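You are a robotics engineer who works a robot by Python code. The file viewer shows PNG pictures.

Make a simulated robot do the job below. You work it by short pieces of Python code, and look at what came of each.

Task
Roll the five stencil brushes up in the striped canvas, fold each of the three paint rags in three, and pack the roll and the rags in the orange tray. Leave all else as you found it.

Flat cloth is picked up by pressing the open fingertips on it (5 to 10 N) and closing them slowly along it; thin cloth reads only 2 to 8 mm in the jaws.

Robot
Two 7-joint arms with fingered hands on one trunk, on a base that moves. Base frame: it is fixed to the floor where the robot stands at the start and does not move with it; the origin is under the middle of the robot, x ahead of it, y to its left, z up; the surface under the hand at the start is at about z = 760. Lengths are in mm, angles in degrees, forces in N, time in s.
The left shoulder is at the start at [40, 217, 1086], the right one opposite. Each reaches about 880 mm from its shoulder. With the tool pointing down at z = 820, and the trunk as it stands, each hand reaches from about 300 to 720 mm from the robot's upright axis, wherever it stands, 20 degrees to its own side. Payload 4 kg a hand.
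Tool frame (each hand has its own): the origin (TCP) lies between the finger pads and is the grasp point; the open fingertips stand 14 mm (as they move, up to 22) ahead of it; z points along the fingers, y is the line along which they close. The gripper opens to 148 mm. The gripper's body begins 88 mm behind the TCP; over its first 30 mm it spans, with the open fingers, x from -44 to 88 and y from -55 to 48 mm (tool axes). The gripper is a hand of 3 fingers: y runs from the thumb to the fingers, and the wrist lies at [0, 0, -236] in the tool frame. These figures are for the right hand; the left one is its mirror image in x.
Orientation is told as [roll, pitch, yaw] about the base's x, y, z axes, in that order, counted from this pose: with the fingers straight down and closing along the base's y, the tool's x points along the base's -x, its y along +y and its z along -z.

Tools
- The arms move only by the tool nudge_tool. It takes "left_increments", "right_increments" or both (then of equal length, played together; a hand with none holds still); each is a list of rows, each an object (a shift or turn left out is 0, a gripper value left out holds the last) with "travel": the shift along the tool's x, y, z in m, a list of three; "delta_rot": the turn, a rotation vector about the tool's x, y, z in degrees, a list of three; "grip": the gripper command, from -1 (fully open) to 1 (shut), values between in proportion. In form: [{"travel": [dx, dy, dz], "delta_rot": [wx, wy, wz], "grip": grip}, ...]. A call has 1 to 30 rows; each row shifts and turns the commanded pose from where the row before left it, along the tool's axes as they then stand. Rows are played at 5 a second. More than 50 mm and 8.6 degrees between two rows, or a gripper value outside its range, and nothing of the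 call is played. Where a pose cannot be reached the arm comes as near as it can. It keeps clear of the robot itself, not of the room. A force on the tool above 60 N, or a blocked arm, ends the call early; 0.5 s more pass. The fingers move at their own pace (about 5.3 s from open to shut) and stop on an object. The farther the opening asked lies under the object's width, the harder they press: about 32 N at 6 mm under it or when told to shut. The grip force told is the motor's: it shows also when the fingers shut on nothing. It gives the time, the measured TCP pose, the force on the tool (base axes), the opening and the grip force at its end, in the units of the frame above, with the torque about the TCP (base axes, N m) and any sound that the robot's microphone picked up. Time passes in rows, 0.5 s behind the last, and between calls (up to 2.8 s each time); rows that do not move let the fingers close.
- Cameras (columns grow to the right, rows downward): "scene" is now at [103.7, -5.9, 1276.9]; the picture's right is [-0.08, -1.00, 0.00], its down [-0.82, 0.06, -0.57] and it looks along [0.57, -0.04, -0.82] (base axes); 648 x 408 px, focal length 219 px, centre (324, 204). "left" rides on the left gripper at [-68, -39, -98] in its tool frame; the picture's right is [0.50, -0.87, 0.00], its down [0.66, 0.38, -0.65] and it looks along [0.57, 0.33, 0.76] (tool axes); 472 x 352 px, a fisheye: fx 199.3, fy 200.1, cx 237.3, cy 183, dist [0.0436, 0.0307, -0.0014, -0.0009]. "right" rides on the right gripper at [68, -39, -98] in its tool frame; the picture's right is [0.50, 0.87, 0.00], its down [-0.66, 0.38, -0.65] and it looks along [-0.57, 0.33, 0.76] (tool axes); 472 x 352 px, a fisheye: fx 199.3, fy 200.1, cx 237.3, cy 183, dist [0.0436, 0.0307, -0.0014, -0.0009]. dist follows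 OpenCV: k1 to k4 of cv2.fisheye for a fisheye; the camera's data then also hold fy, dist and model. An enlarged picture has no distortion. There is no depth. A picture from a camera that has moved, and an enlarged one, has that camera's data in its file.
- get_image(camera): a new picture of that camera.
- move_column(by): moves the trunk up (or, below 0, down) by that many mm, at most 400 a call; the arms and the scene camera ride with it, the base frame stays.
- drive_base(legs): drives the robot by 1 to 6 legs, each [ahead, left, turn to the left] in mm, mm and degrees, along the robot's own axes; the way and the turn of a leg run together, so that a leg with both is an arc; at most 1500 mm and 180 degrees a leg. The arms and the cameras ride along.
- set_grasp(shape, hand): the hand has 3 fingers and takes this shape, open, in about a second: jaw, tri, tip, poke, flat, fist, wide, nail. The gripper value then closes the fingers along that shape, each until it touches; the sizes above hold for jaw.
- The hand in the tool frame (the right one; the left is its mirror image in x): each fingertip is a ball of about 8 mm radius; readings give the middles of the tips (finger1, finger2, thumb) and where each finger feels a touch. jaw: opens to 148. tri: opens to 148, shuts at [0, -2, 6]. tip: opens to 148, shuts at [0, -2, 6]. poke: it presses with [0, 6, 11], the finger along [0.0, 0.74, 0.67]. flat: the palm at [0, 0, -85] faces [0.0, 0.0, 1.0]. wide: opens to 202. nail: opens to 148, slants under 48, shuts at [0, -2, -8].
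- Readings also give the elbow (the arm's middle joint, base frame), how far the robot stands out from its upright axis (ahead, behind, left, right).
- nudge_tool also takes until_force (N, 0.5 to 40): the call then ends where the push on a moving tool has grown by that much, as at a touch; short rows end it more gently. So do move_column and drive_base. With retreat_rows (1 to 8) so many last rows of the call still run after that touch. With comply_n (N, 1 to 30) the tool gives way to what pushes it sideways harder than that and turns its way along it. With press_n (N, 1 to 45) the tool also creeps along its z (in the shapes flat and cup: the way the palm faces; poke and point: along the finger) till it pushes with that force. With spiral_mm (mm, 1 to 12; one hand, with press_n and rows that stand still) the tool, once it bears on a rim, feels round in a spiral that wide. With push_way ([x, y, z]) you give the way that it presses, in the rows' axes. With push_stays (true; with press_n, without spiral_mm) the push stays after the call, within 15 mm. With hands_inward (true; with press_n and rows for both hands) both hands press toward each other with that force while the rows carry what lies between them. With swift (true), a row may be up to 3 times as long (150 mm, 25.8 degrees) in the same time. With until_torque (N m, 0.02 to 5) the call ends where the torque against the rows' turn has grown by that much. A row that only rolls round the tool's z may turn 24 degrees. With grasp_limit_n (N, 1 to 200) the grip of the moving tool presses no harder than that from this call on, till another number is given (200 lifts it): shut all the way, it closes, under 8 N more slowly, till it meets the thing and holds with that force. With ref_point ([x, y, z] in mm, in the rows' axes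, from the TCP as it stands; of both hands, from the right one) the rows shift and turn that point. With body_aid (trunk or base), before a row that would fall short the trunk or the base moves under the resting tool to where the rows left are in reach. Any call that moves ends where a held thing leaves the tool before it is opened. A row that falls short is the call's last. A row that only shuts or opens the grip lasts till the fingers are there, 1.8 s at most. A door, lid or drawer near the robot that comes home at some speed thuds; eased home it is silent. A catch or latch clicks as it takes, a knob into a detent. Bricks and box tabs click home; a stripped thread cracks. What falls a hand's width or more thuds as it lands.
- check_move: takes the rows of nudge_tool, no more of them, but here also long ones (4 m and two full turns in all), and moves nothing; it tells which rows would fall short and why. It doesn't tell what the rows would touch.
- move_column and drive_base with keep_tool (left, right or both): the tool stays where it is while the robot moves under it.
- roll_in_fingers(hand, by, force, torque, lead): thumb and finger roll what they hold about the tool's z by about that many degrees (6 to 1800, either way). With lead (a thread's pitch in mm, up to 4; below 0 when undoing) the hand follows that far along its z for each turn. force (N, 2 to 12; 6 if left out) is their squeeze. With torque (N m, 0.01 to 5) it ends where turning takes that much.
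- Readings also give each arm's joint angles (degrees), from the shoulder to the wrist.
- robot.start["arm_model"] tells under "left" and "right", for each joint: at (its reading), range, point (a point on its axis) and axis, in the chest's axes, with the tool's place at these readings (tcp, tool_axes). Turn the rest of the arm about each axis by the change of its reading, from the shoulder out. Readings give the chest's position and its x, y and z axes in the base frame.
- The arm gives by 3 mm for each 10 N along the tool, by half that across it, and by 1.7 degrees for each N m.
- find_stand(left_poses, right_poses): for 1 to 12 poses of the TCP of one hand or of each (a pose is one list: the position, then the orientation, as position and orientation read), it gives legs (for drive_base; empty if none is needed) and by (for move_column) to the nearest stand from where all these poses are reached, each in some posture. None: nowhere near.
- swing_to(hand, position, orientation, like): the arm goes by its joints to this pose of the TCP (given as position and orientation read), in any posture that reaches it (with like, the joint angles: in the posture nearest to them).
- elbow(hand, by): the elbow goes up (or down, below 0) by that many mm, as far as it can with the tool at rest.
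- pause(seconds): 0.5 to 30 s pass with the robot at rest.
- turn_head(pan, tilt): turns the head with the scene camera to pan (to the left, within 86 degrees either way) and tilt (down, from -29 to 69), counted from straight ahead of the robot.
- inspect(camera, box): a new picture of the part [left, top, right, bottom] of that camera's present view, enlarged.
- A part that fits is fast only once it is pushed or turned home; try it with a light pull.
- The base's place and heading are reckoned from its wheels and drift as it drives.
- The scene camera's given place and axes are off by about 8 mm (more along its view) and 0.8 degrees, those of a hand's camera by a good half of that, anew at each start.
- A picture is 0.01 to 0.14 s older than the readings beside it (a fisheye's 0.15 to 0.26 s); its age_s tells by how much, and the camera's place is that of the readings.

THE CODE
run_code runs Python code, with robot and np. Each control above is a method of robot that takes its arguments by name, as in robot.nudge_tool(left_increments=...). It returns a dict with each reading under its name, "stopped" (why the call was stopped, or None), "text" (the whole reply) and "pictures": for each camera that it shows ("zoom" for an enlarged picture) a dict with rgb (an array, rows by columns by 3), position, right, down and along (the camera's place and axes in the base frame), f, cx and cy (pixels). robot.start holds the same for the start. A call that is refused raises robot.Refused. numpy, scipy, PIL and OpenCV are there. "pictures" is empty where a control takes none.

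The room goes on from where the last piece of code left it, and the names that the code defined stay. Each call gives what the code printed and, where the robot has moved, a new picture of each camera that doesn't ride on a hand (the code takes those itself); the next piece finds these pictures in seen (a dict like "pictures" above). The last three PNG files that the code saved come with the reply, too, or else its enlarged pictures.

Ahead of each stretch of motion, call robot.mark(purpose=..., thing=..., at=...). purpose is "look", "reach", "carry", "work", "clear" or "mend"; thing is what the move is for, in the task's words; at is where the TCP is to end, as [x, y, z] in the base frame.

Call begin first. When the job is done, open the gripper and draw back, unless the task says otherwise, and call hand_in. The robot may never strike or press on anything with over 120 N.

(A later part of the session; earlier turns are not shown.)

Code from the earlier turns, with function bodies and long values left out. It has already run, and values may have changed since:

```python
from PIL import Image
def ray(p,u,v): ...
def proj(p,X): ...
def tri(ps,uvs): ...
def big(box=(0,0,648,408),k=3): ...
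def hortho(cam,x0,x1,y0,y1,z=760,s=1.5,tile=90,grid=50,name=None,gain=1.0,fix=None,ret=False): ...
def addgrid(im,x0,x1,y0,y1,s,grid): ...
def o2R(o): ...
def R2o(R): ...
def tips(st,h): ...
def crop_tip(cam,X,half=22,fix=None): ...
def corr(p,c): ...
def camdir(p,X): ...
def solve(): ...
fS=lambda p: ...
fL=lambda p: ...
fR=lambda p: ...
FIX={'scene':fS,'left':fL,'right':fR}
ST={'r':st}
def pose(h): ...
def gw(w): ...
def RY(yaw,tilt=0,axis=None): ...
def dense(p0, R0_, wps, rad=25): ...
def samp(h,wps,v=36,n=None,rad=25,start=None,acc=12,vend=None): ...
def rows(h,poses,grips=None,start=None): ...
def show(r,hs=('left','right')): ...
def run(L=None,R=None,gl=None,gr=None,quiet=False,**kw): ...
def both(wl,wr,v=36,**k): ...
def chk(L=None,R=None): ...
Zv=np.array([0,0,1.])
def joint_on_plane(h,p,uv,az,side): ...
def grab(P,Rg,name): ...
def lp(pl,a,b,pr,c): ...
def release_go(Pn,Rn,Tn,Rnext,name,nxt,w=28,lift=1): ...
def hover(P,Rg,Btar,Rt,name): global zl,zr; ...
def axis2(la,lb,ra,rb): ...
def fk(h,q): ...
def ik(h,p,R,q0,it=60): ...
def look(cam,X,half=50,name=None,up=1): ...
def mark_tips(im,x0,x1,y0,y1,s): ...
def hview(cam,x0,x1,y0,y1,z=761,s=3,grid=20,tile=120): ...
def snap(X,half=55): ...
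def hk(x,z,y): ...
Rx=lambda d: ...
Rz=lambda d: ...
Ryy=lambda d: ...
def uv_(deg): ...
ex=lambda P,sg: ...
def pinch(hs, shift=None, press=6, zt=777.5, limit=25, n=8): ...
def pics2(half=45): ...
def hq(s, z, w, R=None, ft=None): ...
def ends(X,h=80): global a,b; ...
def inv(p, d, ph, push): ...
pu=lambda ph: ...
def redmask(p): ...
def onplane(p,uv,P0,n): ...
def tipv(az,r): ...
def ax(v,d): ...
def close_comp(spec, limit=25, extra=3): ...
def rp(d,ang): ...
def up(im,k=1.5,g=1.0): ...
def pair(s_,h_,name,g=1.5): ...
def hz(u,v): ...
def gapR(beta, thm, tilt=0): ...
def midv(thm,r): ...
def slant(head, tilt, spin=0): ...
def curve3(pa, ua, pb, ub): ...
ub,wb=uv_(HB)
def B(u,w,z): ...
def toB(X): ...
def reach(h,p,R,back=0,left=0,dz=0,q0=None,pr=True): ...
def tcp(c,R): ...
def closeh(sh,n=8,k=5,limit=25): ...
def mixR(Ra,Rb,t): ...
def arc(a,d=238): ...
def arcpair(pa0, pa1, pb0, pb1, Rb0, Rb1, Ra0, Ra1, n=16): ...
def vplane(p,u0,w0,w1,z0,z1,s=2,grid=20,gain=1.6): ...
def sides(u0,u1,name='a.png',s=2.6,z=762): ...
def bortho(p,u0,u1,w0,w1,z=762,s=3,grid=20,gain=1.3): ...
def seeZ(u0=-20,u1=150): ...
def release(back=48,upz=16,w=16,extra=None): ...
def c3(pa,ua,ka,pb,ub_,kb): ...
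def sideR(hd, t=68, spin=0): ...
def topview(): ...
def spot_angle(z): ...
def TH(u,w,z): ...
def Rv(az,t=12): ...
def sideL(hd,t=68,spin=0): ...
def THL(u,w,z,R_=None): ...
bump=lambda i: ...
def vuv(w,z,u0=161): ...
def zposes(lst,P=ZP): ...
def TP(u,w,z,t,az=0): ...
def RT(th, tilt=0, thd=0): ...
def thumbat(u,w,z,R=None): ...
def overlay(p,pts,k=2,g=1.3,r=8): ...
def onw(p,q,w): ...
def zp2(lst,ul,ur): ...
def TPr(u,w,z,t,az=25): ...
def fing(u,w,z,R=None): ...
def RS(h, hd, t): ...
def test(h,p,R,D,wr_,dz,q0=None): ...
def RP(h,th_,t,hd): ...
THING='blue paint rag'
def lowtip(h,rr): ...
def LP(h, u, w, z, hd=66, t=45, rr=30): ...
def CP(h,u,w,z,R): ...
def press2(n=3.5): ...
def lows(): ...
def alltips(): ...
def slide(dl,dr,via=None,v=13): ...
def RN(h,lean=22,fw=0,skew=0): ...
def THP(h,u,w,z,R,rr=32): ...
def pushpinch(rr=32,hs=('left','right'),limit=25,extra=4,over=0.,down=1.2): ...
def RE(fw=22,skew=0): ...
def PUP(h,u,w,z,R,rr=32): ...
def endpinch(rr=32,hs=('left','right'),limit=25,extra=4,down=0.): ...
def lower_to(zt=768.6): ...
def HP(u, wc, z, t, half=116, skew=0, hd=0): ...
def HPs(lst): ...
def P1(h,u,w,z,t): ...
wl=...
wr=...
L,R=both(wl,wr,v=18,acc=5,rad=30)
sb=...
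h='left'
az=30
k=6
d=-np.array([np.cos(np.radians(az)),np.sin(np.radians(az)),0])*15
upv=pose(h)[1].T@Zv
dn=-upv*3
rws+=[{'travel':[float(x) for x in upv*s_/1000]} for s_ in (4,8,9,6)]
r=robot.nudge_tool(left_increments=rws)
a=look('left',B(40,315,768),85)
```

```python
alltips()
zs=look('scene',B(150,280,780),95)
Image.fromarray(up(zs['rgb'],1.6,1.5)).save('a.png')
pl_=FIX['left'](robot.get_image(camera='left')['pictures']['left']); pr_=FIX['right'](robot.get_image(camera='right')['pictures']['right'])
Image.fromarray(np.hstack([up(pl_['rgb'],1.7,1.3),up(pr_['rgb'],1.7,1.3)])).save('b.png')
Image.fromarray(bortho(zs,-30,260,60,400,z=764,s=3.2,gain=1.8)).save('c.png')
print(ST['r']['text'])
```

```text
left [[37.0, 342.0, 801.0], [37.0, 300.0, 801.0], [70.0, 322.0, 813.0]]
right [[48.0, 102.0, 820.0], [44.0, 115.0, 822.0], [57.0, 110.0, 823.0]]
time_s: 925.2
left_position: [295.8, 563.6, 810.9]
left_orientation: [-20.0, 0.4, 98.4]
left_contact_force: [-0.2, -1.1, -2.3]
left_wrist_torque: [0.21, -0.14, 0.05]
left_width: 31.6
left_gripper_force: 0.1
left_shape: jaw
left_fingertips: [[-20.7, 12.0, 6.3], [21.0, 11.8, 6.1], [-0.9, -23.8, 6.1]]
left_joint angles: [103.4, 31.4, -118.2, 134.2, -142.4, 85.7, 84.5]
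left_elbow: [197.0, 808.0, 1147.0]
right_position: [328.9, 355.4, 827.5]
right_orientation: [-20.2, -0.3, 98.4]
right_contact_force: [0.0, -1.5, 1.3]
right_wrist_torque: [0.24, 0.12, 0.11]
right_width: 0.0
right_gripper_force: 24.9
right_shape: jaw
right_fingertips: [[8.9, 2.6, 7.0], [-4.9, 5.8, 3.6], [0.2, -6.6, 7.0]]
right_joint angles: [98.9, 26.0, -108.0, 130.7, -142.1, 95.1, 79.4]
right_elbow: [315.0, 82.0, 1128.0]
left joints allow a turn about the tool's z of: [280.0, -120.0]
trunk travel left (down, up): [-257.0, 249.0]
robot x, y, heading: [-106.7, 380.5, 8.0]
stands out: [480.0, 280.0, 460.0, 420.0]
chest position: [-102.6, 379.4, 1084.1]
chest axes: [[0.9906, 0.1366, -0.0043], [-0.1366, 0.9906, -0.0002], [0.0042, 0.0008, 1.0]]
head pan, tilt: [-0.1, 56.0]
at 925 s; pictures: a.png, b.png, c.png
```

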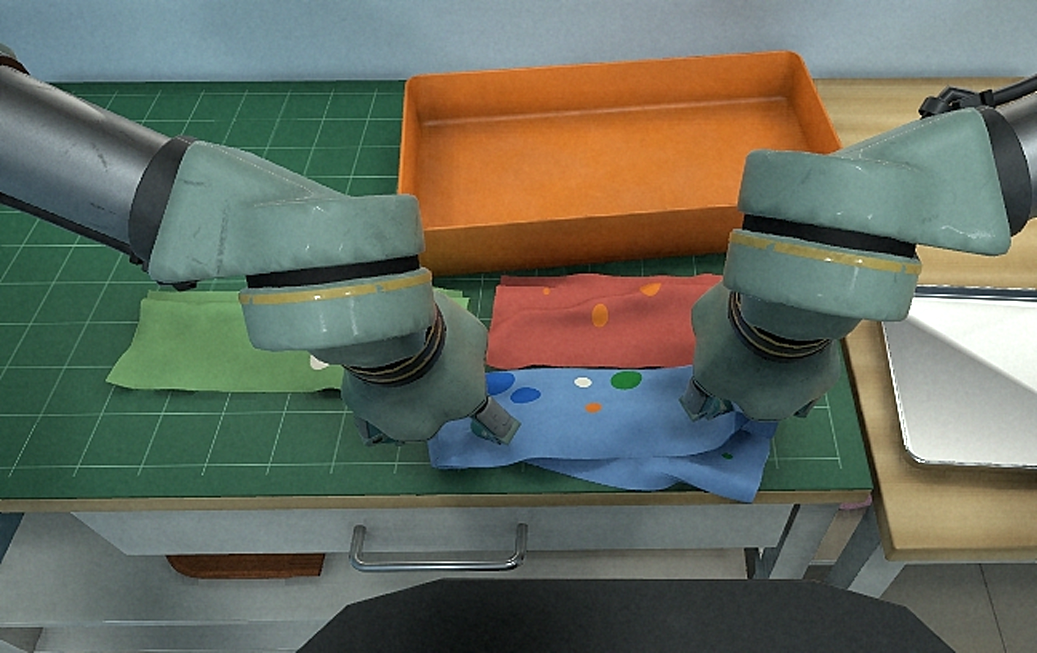

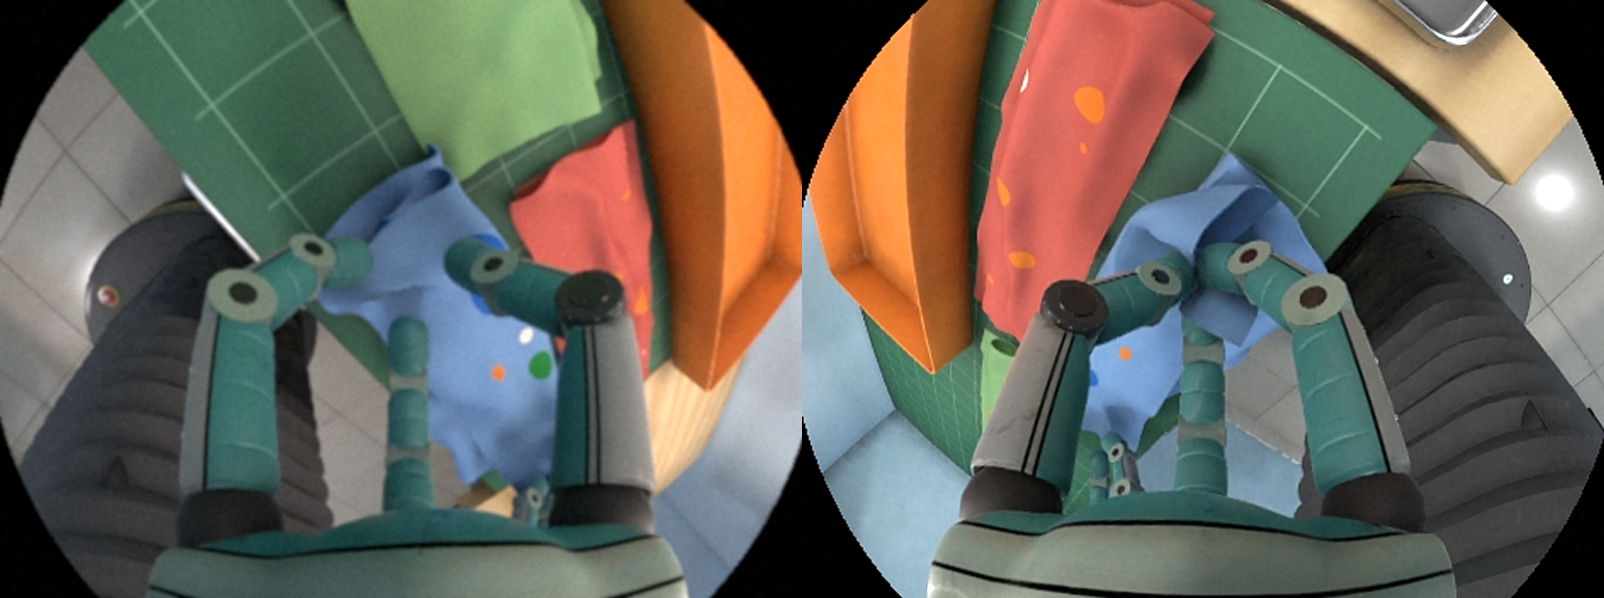

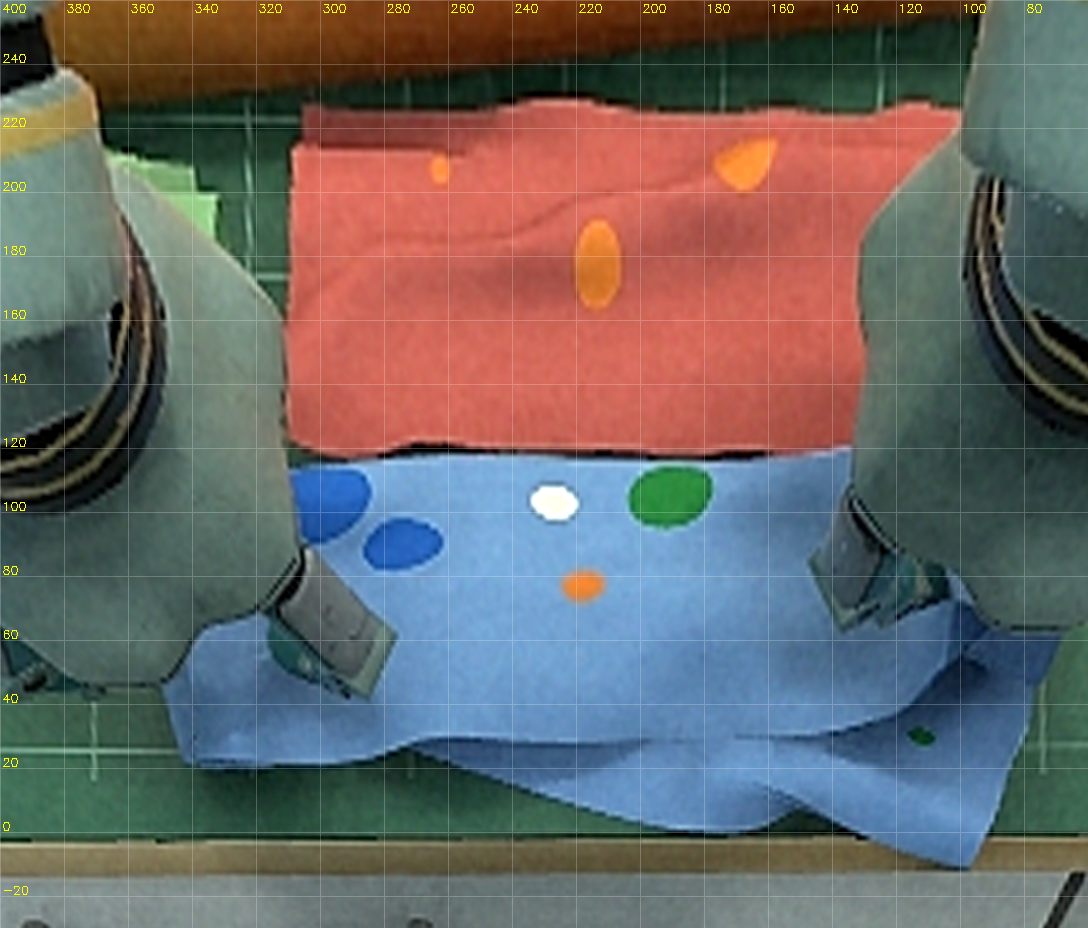

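```python
zl=look('left',B(45,325,772),80)
Image.fromarray(up(zl['rgb'],2.4,1.4)).save('a.png')
Image.fromarray(bortho(zl,-10,130,260,380,z=768,s=7,grid=10,gain=1.6)).save('b.png')
zs2=look('scene',B(40,320,772),32)
Image.fromarray(up(zs2['rgb'],1.6,1.7)).save('c.png')
print(toB(zl['position']))
```

```text
[ 47.42718206 391.14431746 915.78323515]
at 925 s; pictures: a.png, b.png, c.png
```

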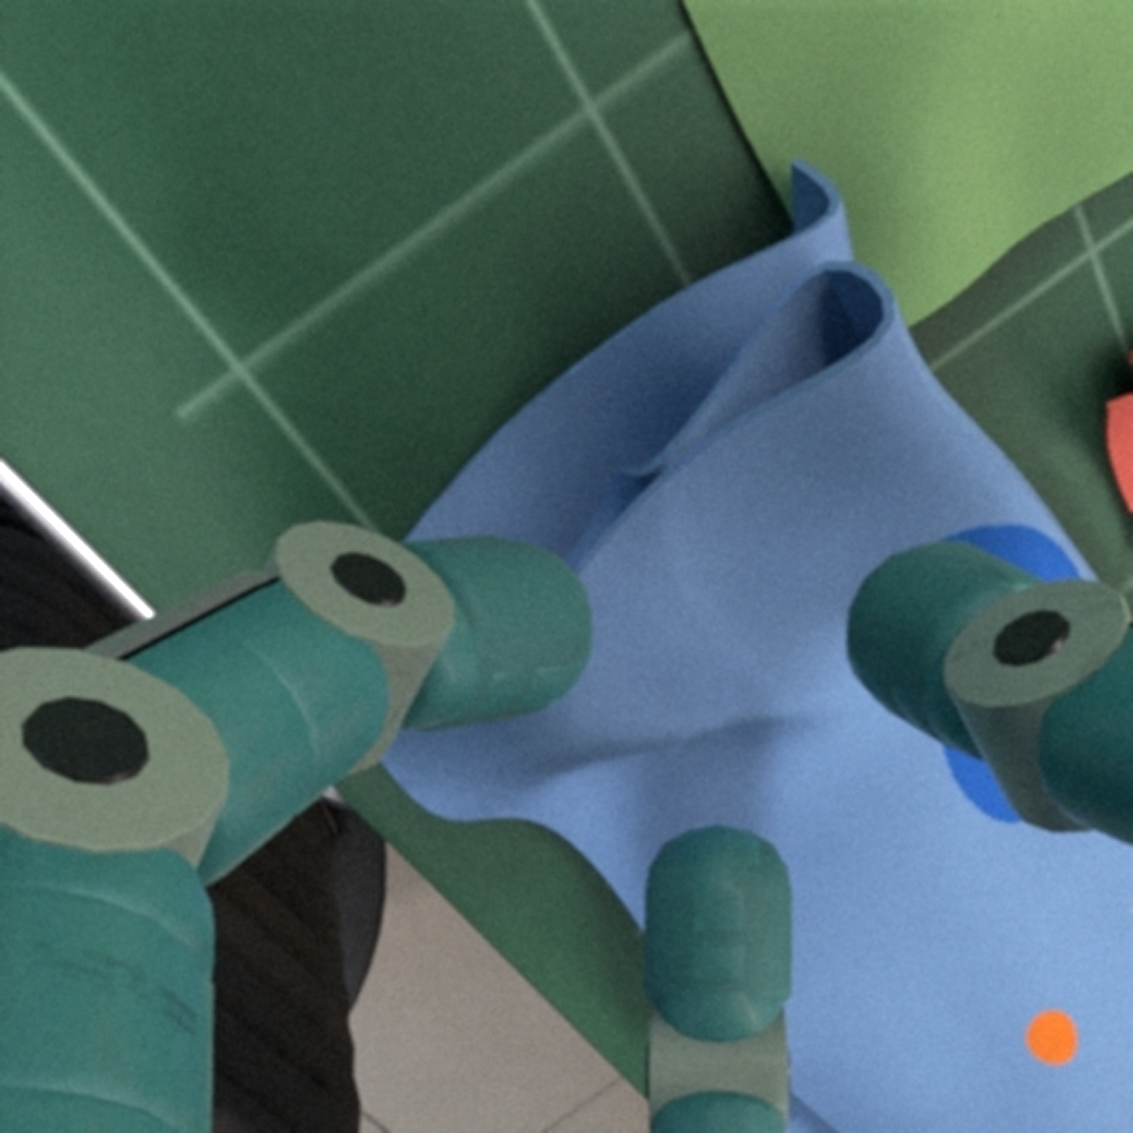

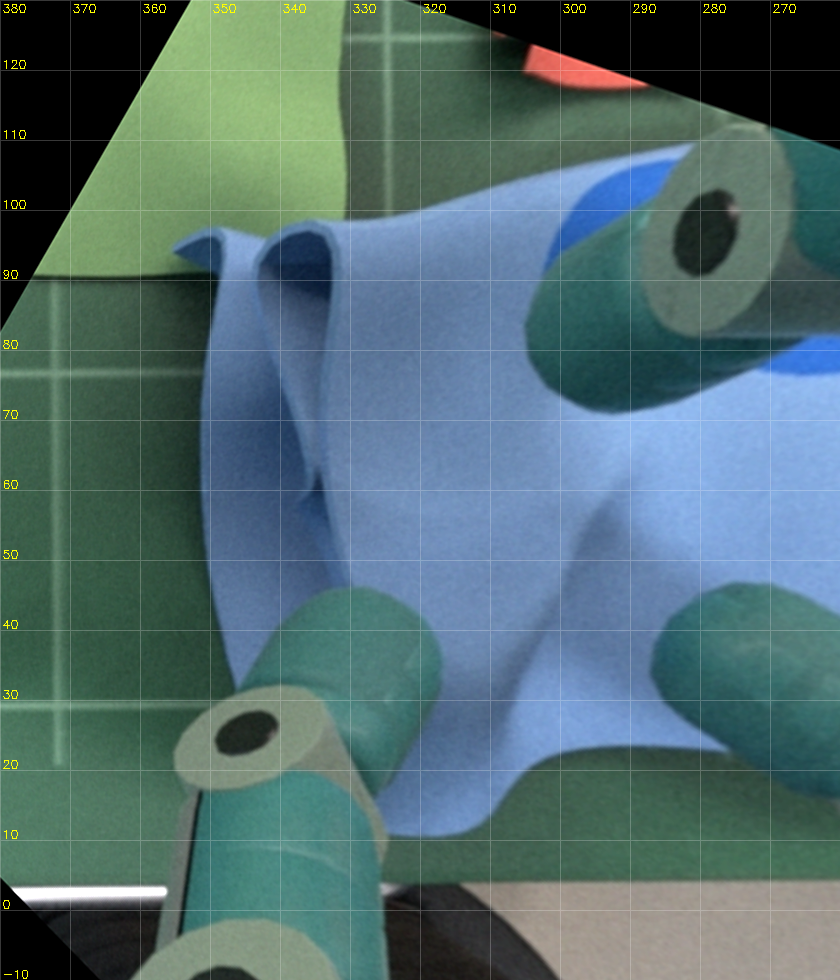

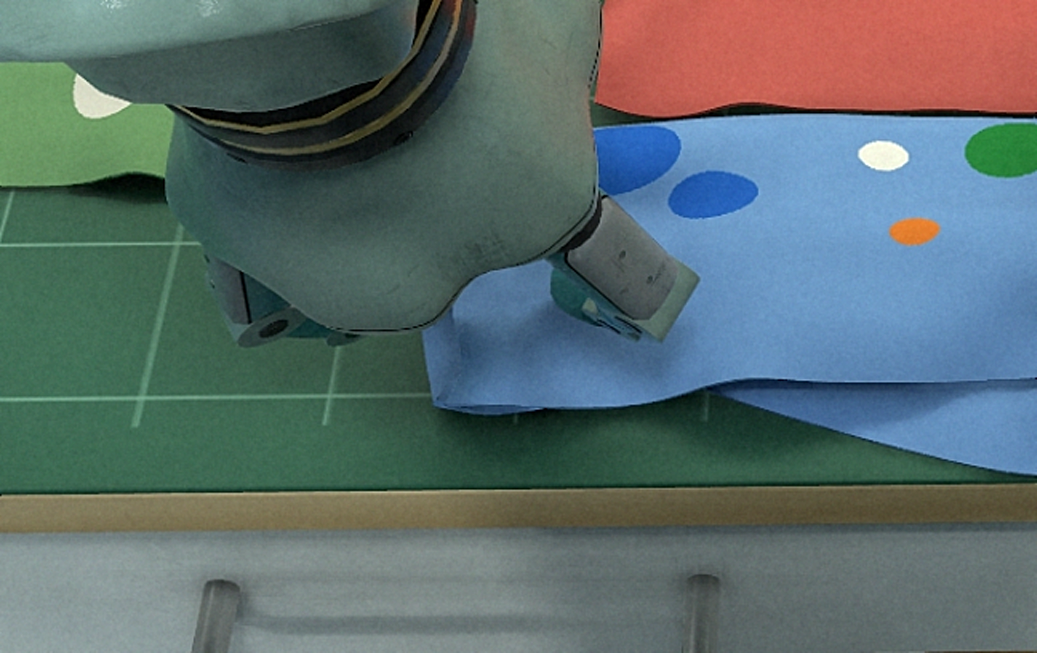

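```python
pL,RL=pose('left')
t0=tips(ST['r'],'left')
d=B(33,326,0)-np.r_[t0[0][:2],0]
tgt=pL+d+Zv*(776-t0[:2,2].mean())
robot.mark(purpose='reach',thing='blue paint rag',at=[float(x) for x in tgt])
Lp=samp('left',[(pL+d*0.9-Zv*8,RL),(tgt,RL)],v=8,acc=3,rad=6)
r=run(L=Lp)
r=robot.nudge_tool(left_increments=[{'travel':[0,0,0.0005]},{},{},{}],press_n=5); ST['r']=r; show(r,['left']); alltips()
zl=look('left',B(35,310,772),80)
Image.fromarray(up(zl['rgb'],2.2,1.4)).save('a.png')
zs2=look('scene',B(40,320,772),32)
Image.fromarray(up(zs2['rgb'],1.4,1.7)).save('c.png')
```

```text
left [294.5, 547.1, 786.8] [-20.0, 0.4, 98.4] F [-0.1, -0.6, -0.7] w 31.6 gf 0.1 tips [[-20.7, 12.0, 6.3], [21.0, 11.8, 6.1], [-0.9, -23.8, 6.1]]
 t 926.9 stopped None {"left joints allow a turn about the tool's z of": [290.0, -110.0]}
left [295.8, 547.4, 782.2] [-20.0, 0.4, 98.4] F [-1.8, -1.7, 2.5] w 32.4 gf 0.0 tips [[-21.0, 12.2, 4.4], [21.0, 11.8, 6.1], [-0.9, -23.8, 6.1]]
 t 927.8 stopped None {'left_mean force': [-0.95, -1.34, 1.24], 'right_mean force': [-0.25, -1.63, 1.18], "left joints allow a turn about the tool's z of": [290.0, -110.0]}
left [[34.0, 326.0, 774.0], [35.0, 284.0, 773.0], [68.0, 306.0, 785.0]]
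right [[48.0, 102.0, 820.0], [44.0, 115.0, 822.0], [57.0, 110.0, 823.0]]
at 928 s; pictures: scene, a.png, c.png
```

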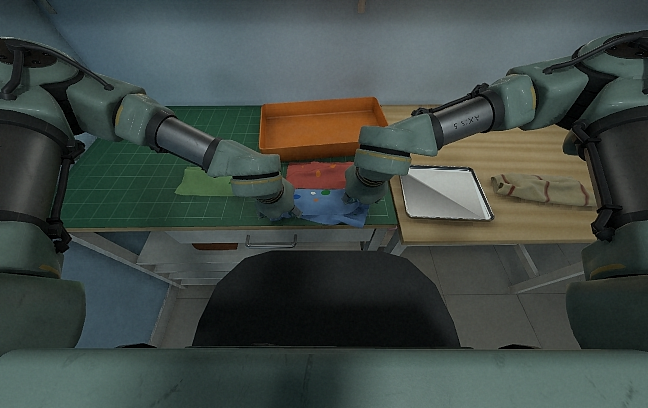

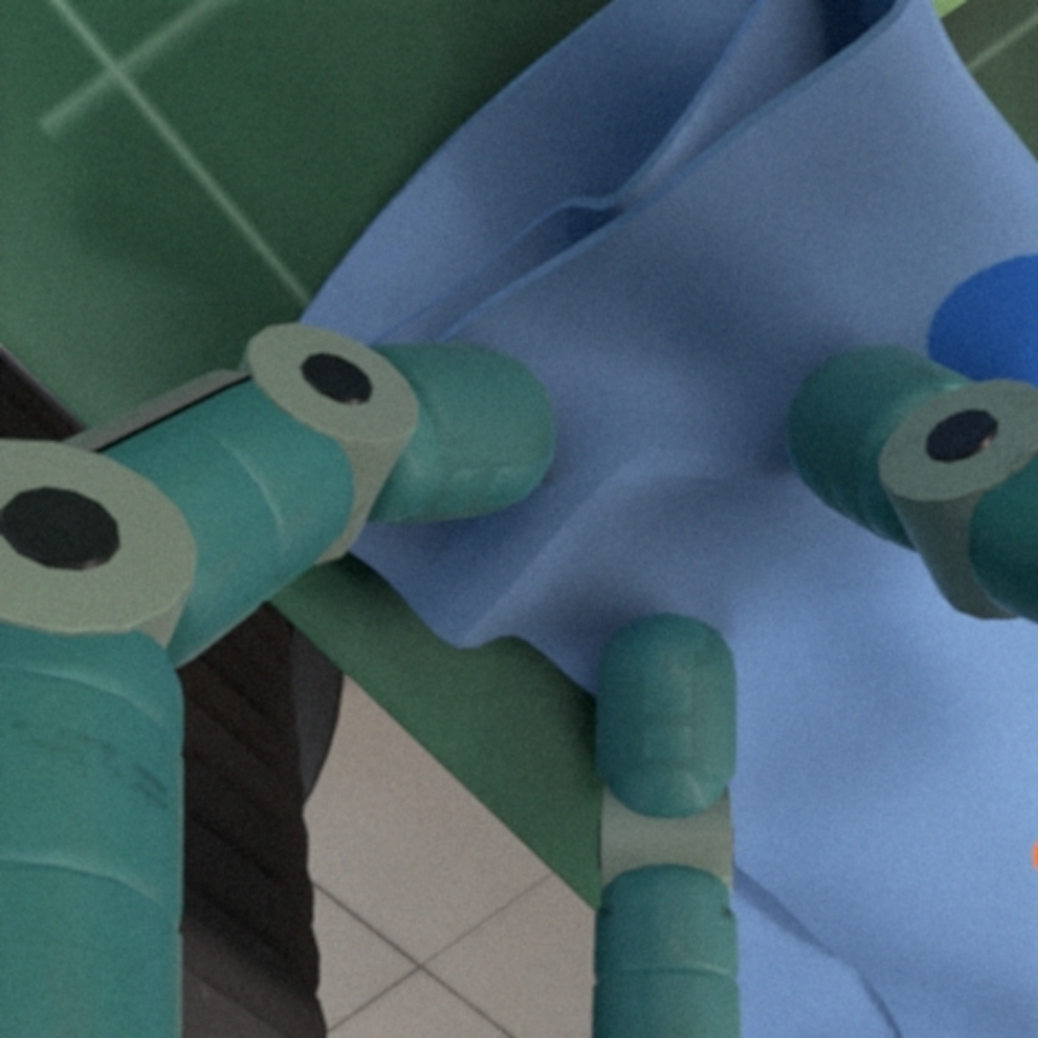

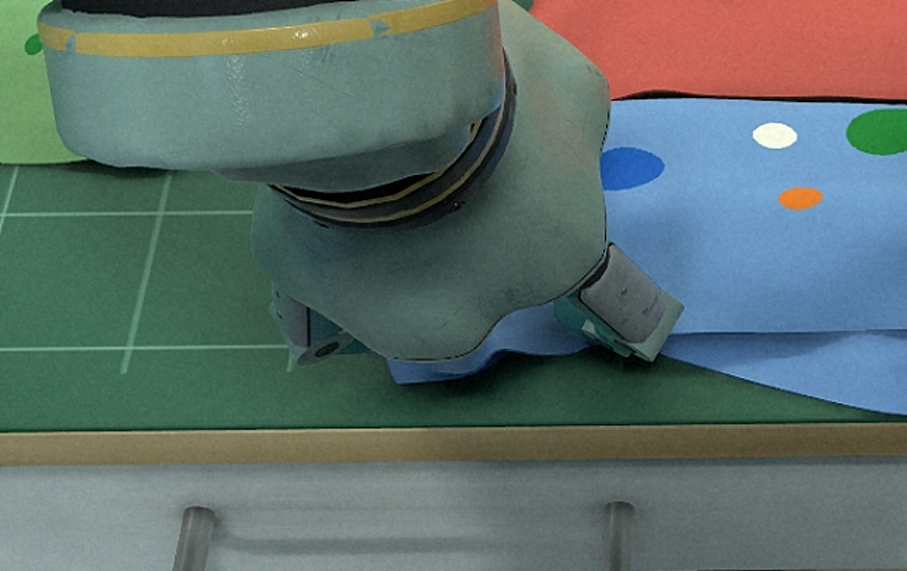

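```python
robot.mark(purpose='work',thing='blue paint rag',at=[float(x) for x in B(38,292,779)])
r=endpinch(rr=24,hs=('left',),down=2.6,extra=4)
zl=look('left',B(35,295,775),80)
Image.fromarray(up(zl['rgb'],2.2,1.4)).save('a.png')
zs2=look('scene',B(40,300,772),32)
Image.fromarray(up(zs2['rgb'],1.4,1.7)).save('c.png')
```

```text
left [292.9, 532.4, 778.7] [-20.3, 0.5, 98.4] F [1.2, -2.6, 5.4] w 0.0 gf 25.2 tips [[-8.2, -0.4, 2.2], [2.2, 5.0, 5.4], [-0.6, -3.7, 5.7]]
 t 930.5 stopped None {'left_mean force': [0.35, -0.22, 6.89], 'right_mean force': [-0.22, -1.78, 1.08], "left joints allow a turn about the tool's z of": [290.0, -110.0]}
left [[40.0, 299.0, 777.0], [36.0, 289.0, 772.0], [44.0, 291.0, 775.0]]
right [[48.0, 101.0, 820.0], [44.0, 115.0, 822.0], [57.0, 110.0, 823.0]]
at 931 s; pictures: scene, a.png, c.png
```

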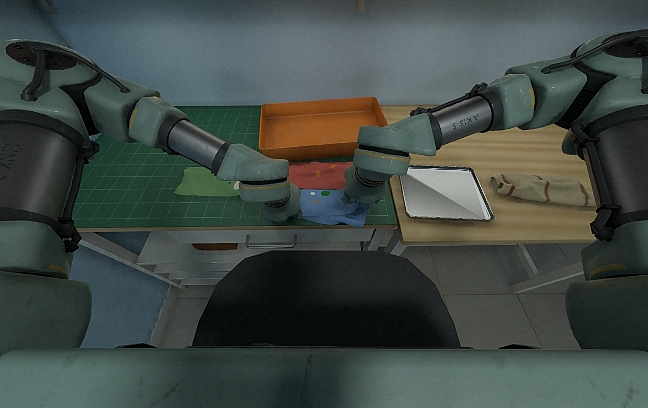

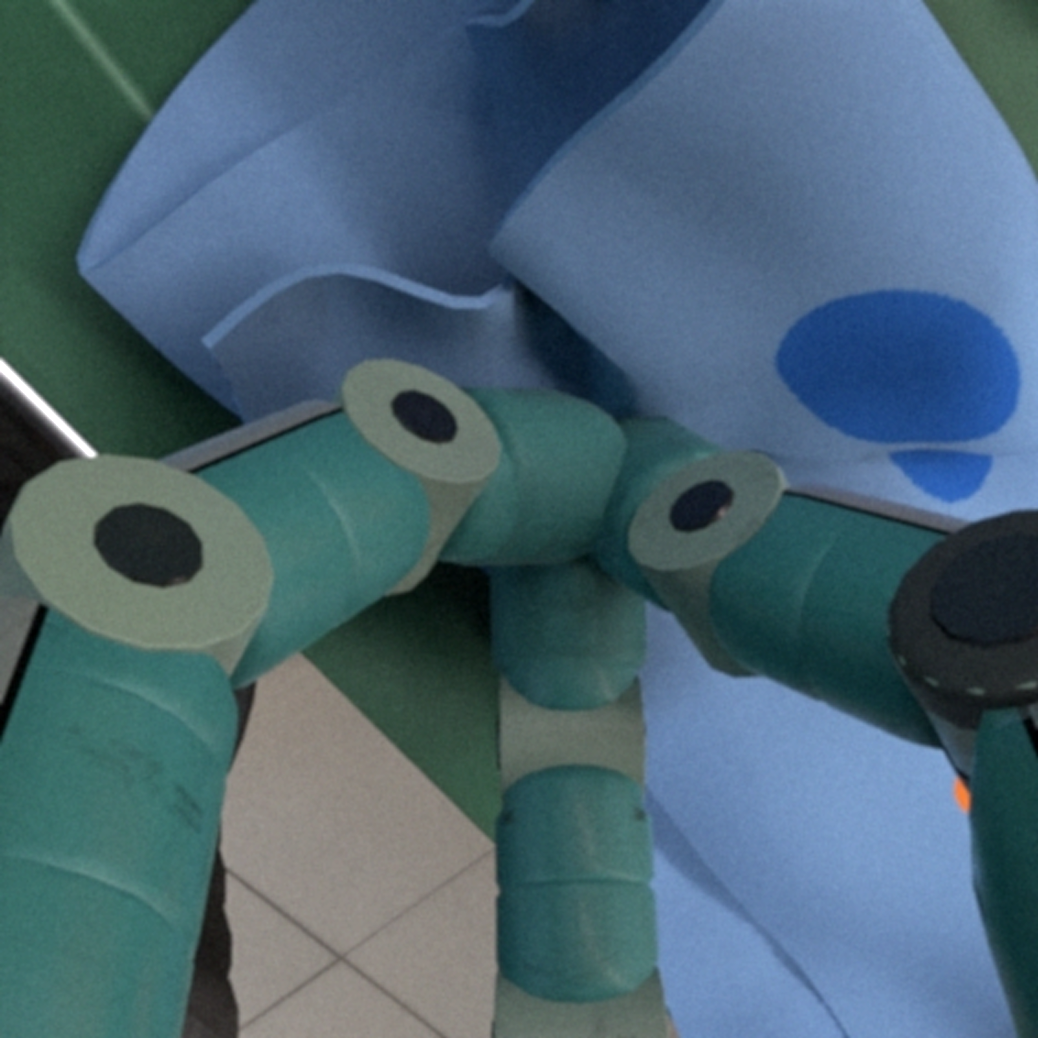

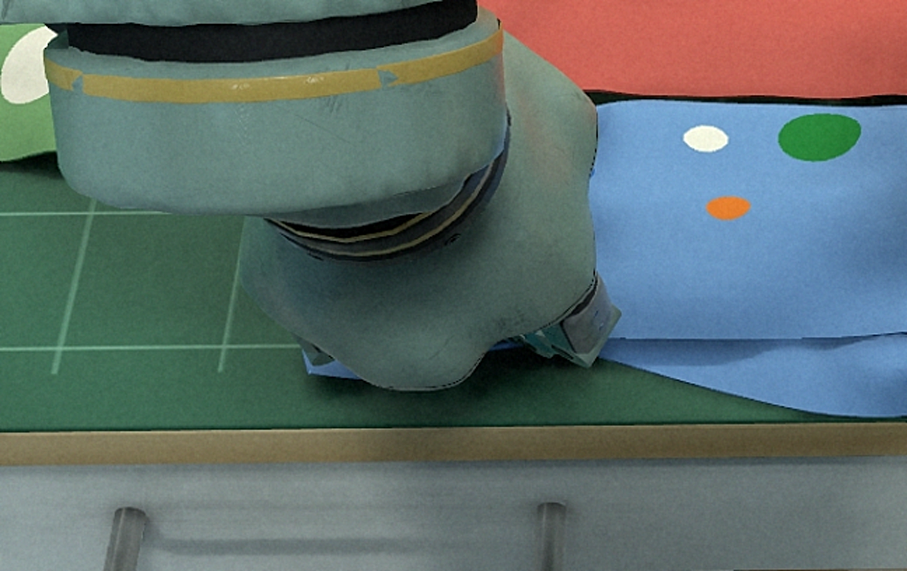

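```python
pL,RL=pose('left'); pR,RR=pose('right')
robot.mark(purpose='carry',thing='blue paint rag',at=[float(x) for x in pL+Zv*70+ub*10])
Lp,Rp=both([(pL+Zv*25,RL),(pL+Zv*70+ub*14+wb*6,RL)],[(pR+Zv*8,RR),(pR+Zv*22+ub*4,RR)],v=14,acc=4,rad=10)
r=run(Lp,Rp); alltips()
zl=look('left',B(50,295,825),90)
Image.fromarray(up(zl['rgb'],2.2,1.4)).save('a.png')
zs2=look('scene',B(40,220,810),50)
Image.fromarray(up(zs2['rgb'],1.6,1.7)).save('c.png')
```

```text
left [305.3, 541.5, 846.2] [-20.0, 0.4, 98.5] F [-1.1, -0.9, -2.1] w 3.6 gf 0.1 tips [[-10.5, 5.9, 3.9], [5.9, 5.0, 5.2], [0.0, -6.1, 5.3]]
right [332.4, 355.8, 849.0] [-20.1, 0.1, 98.4] F [-0.4, -1.5, 0.0] w 0.0 gf 24.8 tips [[8.9, 2.6, 7.0], [-4.9, 5.8, 3.6], [0.2, -6.6, 7.0]]
 t 932.9 stopped None {"left joints allow a turn about the tool's z of": [280.0, -120.0], "right joints allow a turn about the tool's z of": [120.0, -280.0]}
left [[48.0, 309.0, 840.0], [49.0, 292.0, 840.0], [60.0, 298.0, 843.0]]
right [[52.0, 102.0, 842.0], [48.0, 115.0, 844.0], [61.0, 110.0, 845.0]]
at 933 s; pictures: scene, a.png, c.png
```

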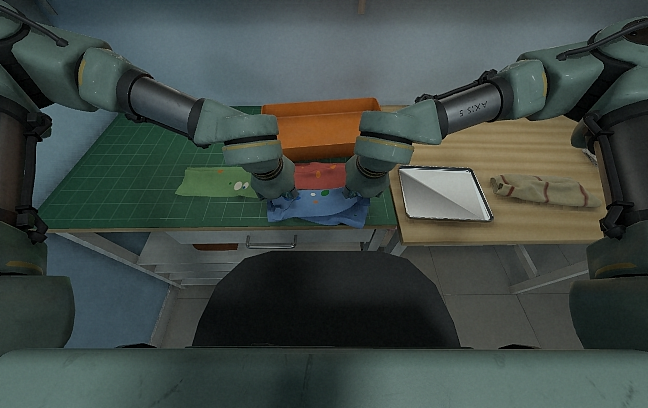

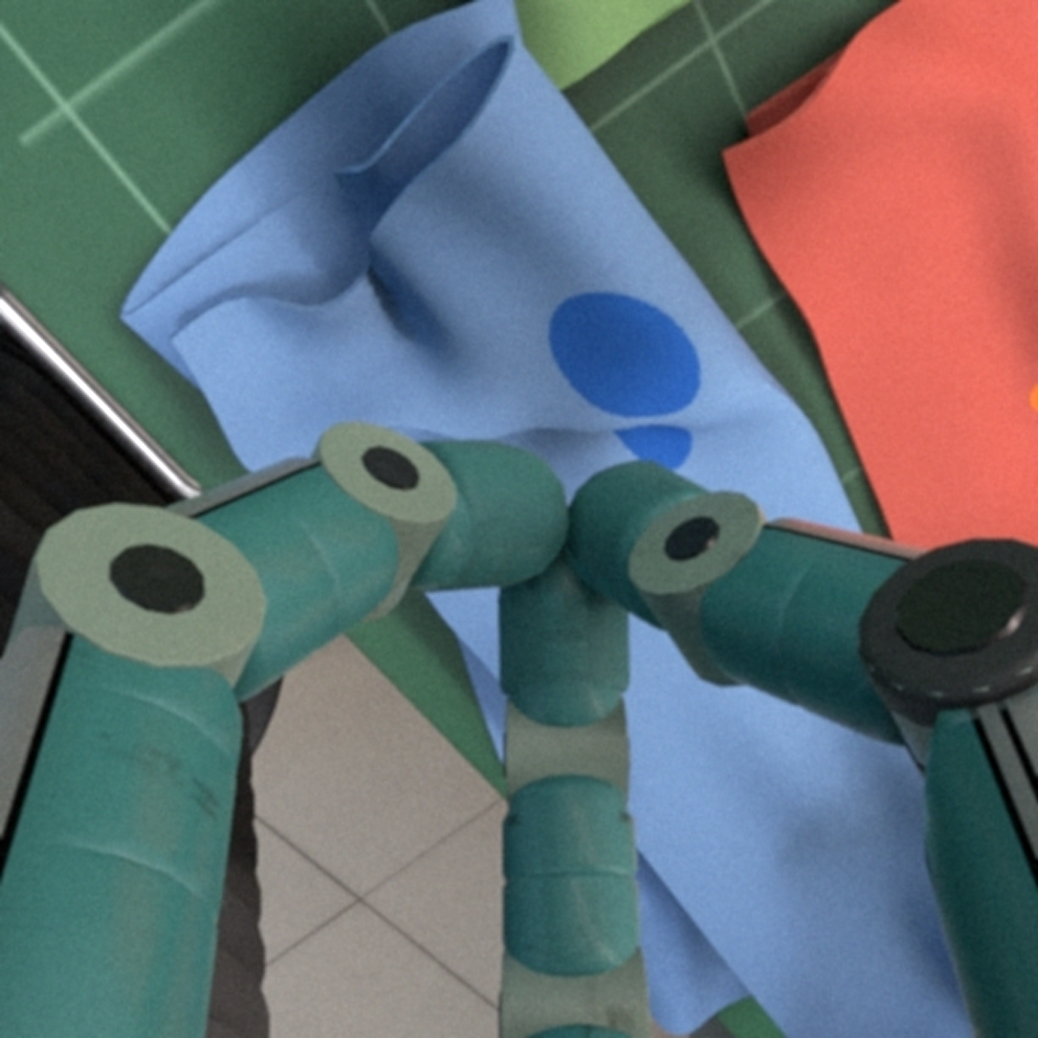

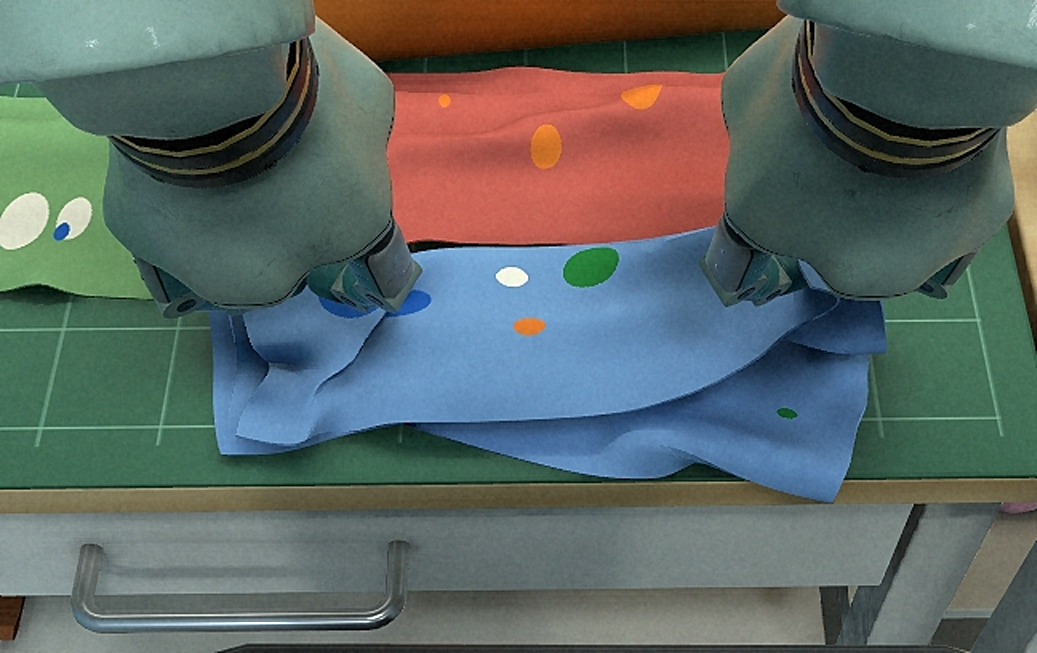

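```python
zl=look('left',B(45,300,770),70)
zs2=look('scene',B(45,300,772),26)
A=bortho(zl,-10,130,240,370,z=768,s=6,grid=10,gain=1.6); Bm=bortho(zs2,-10,130,240,370,z=768,s=6,grid=10,gain=1.8)
Image.fromarray(np.hstack([A,Bm])).save('a.png')
Image.fromarray(up(zl['rgb'],2.2,1.4)).save('b.png')
Image.fromarray(up(zs2['rgb'],1.8,1.7)).save('c.png')
print(toB(zl['position']),toB(zs2['position']))
```

```text
[ 53.6021718  367.79925145 951.18376825] [-274.36415909  196.97349044 1272.53605337]
at 933 s; pictures: a.png, b.png, c.png
```

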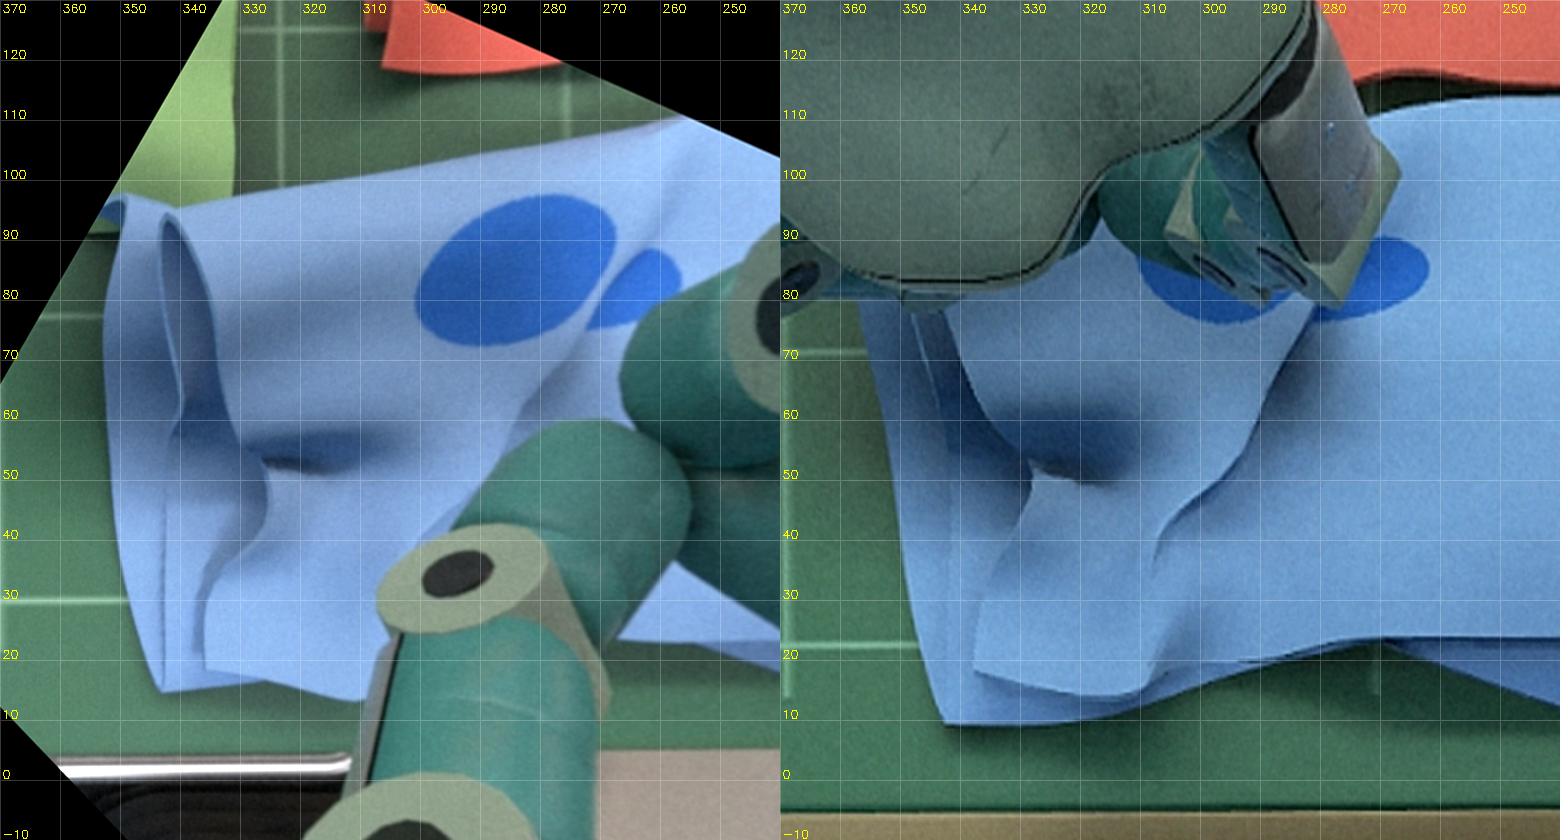

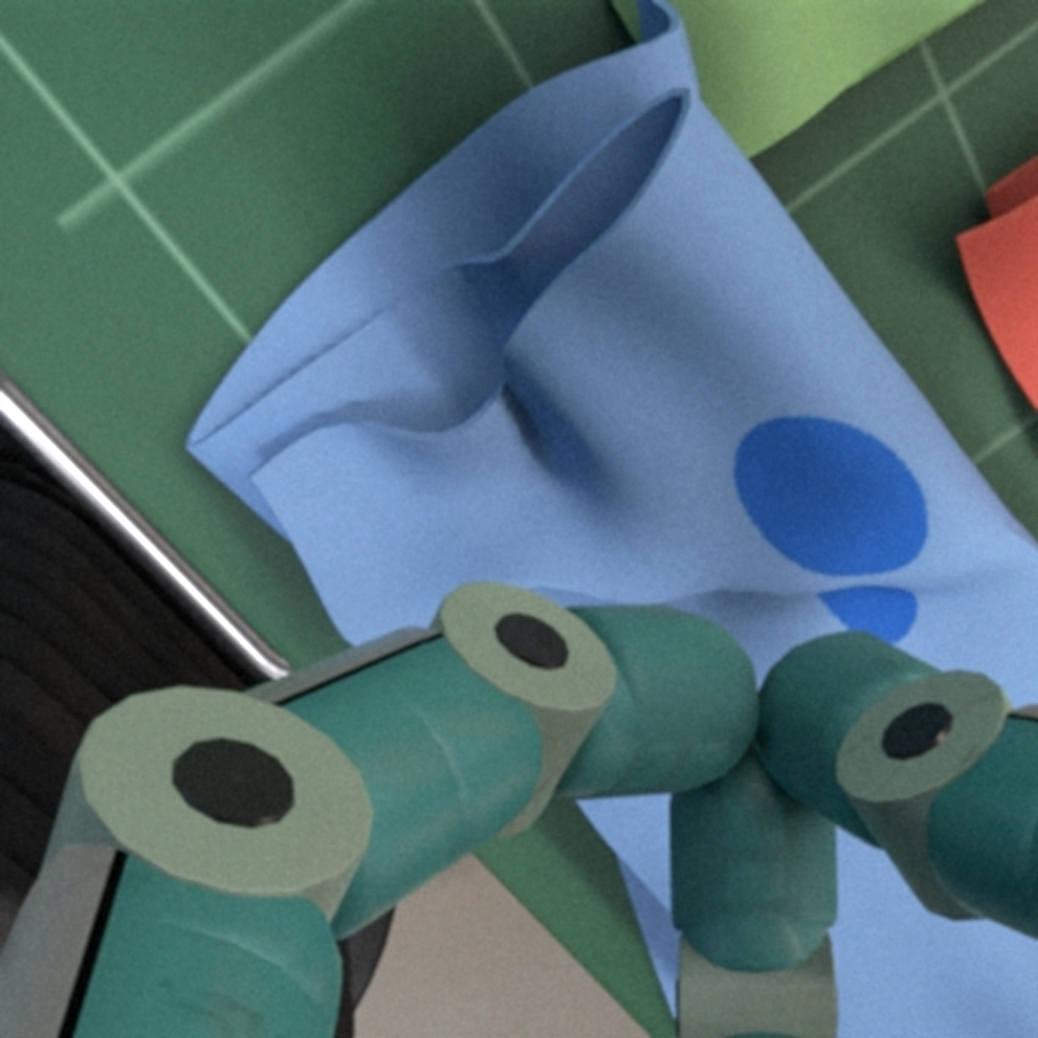

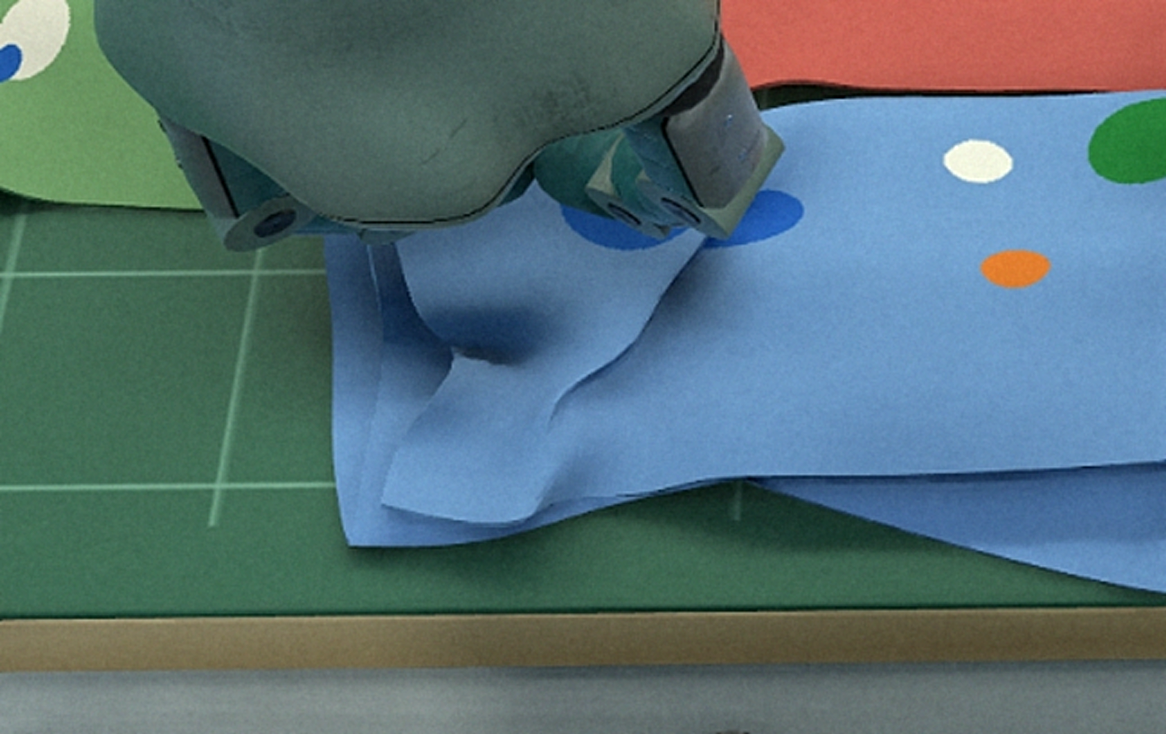

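```python
pL,RL=pose('left')
Rn=RT(-4,2,0)
c=B(47,296,0)
robot.mark(purpose='mend',thing='blue paint rag',at=[float(x) for x in c+Zv*779])
Lp=samp('left',[(c+Zv*812,mixR(RL,Rn,0.85)),(c+Zv*792,Rn)],v=9,acc=4,rad=10)
print(len(Lp))
r=run(L=Lp,gl=gw(44)); alltips()
zl=look('left',B(45,300,770),85)
Image.fromarray(overlay(zl,[np.r_[x[:2],770] for x in tips(ST['r'],'left')],k=2,g=1.4,r=6)).save('a.png')
```

```text
14
left [299.7, 539.3, 792.0] [-1.8, -0.5, 94.7] F [0.5, -0.9, -0.4] w 44.2 gf 0.0 tips [[-26.5, 15.3, 5.8], [25.3, 15.2, 5.9], [-0.1, -30.4, 6.2]]
 t 936.1 stopped None {"left joints allow a turn about the tool's z of": [240.0, -150.0]}
left [[33.0, 324.0, 786.0], [30.0, 272.0, 785.0], [77.0, 295.0, 787.0]]
right [[52.0, 101.0, 841.0], [48.0, 115.0, 844.0], [60.0, 110.0, 845.0]]
at 936 s; pictures: scene, a.png
```

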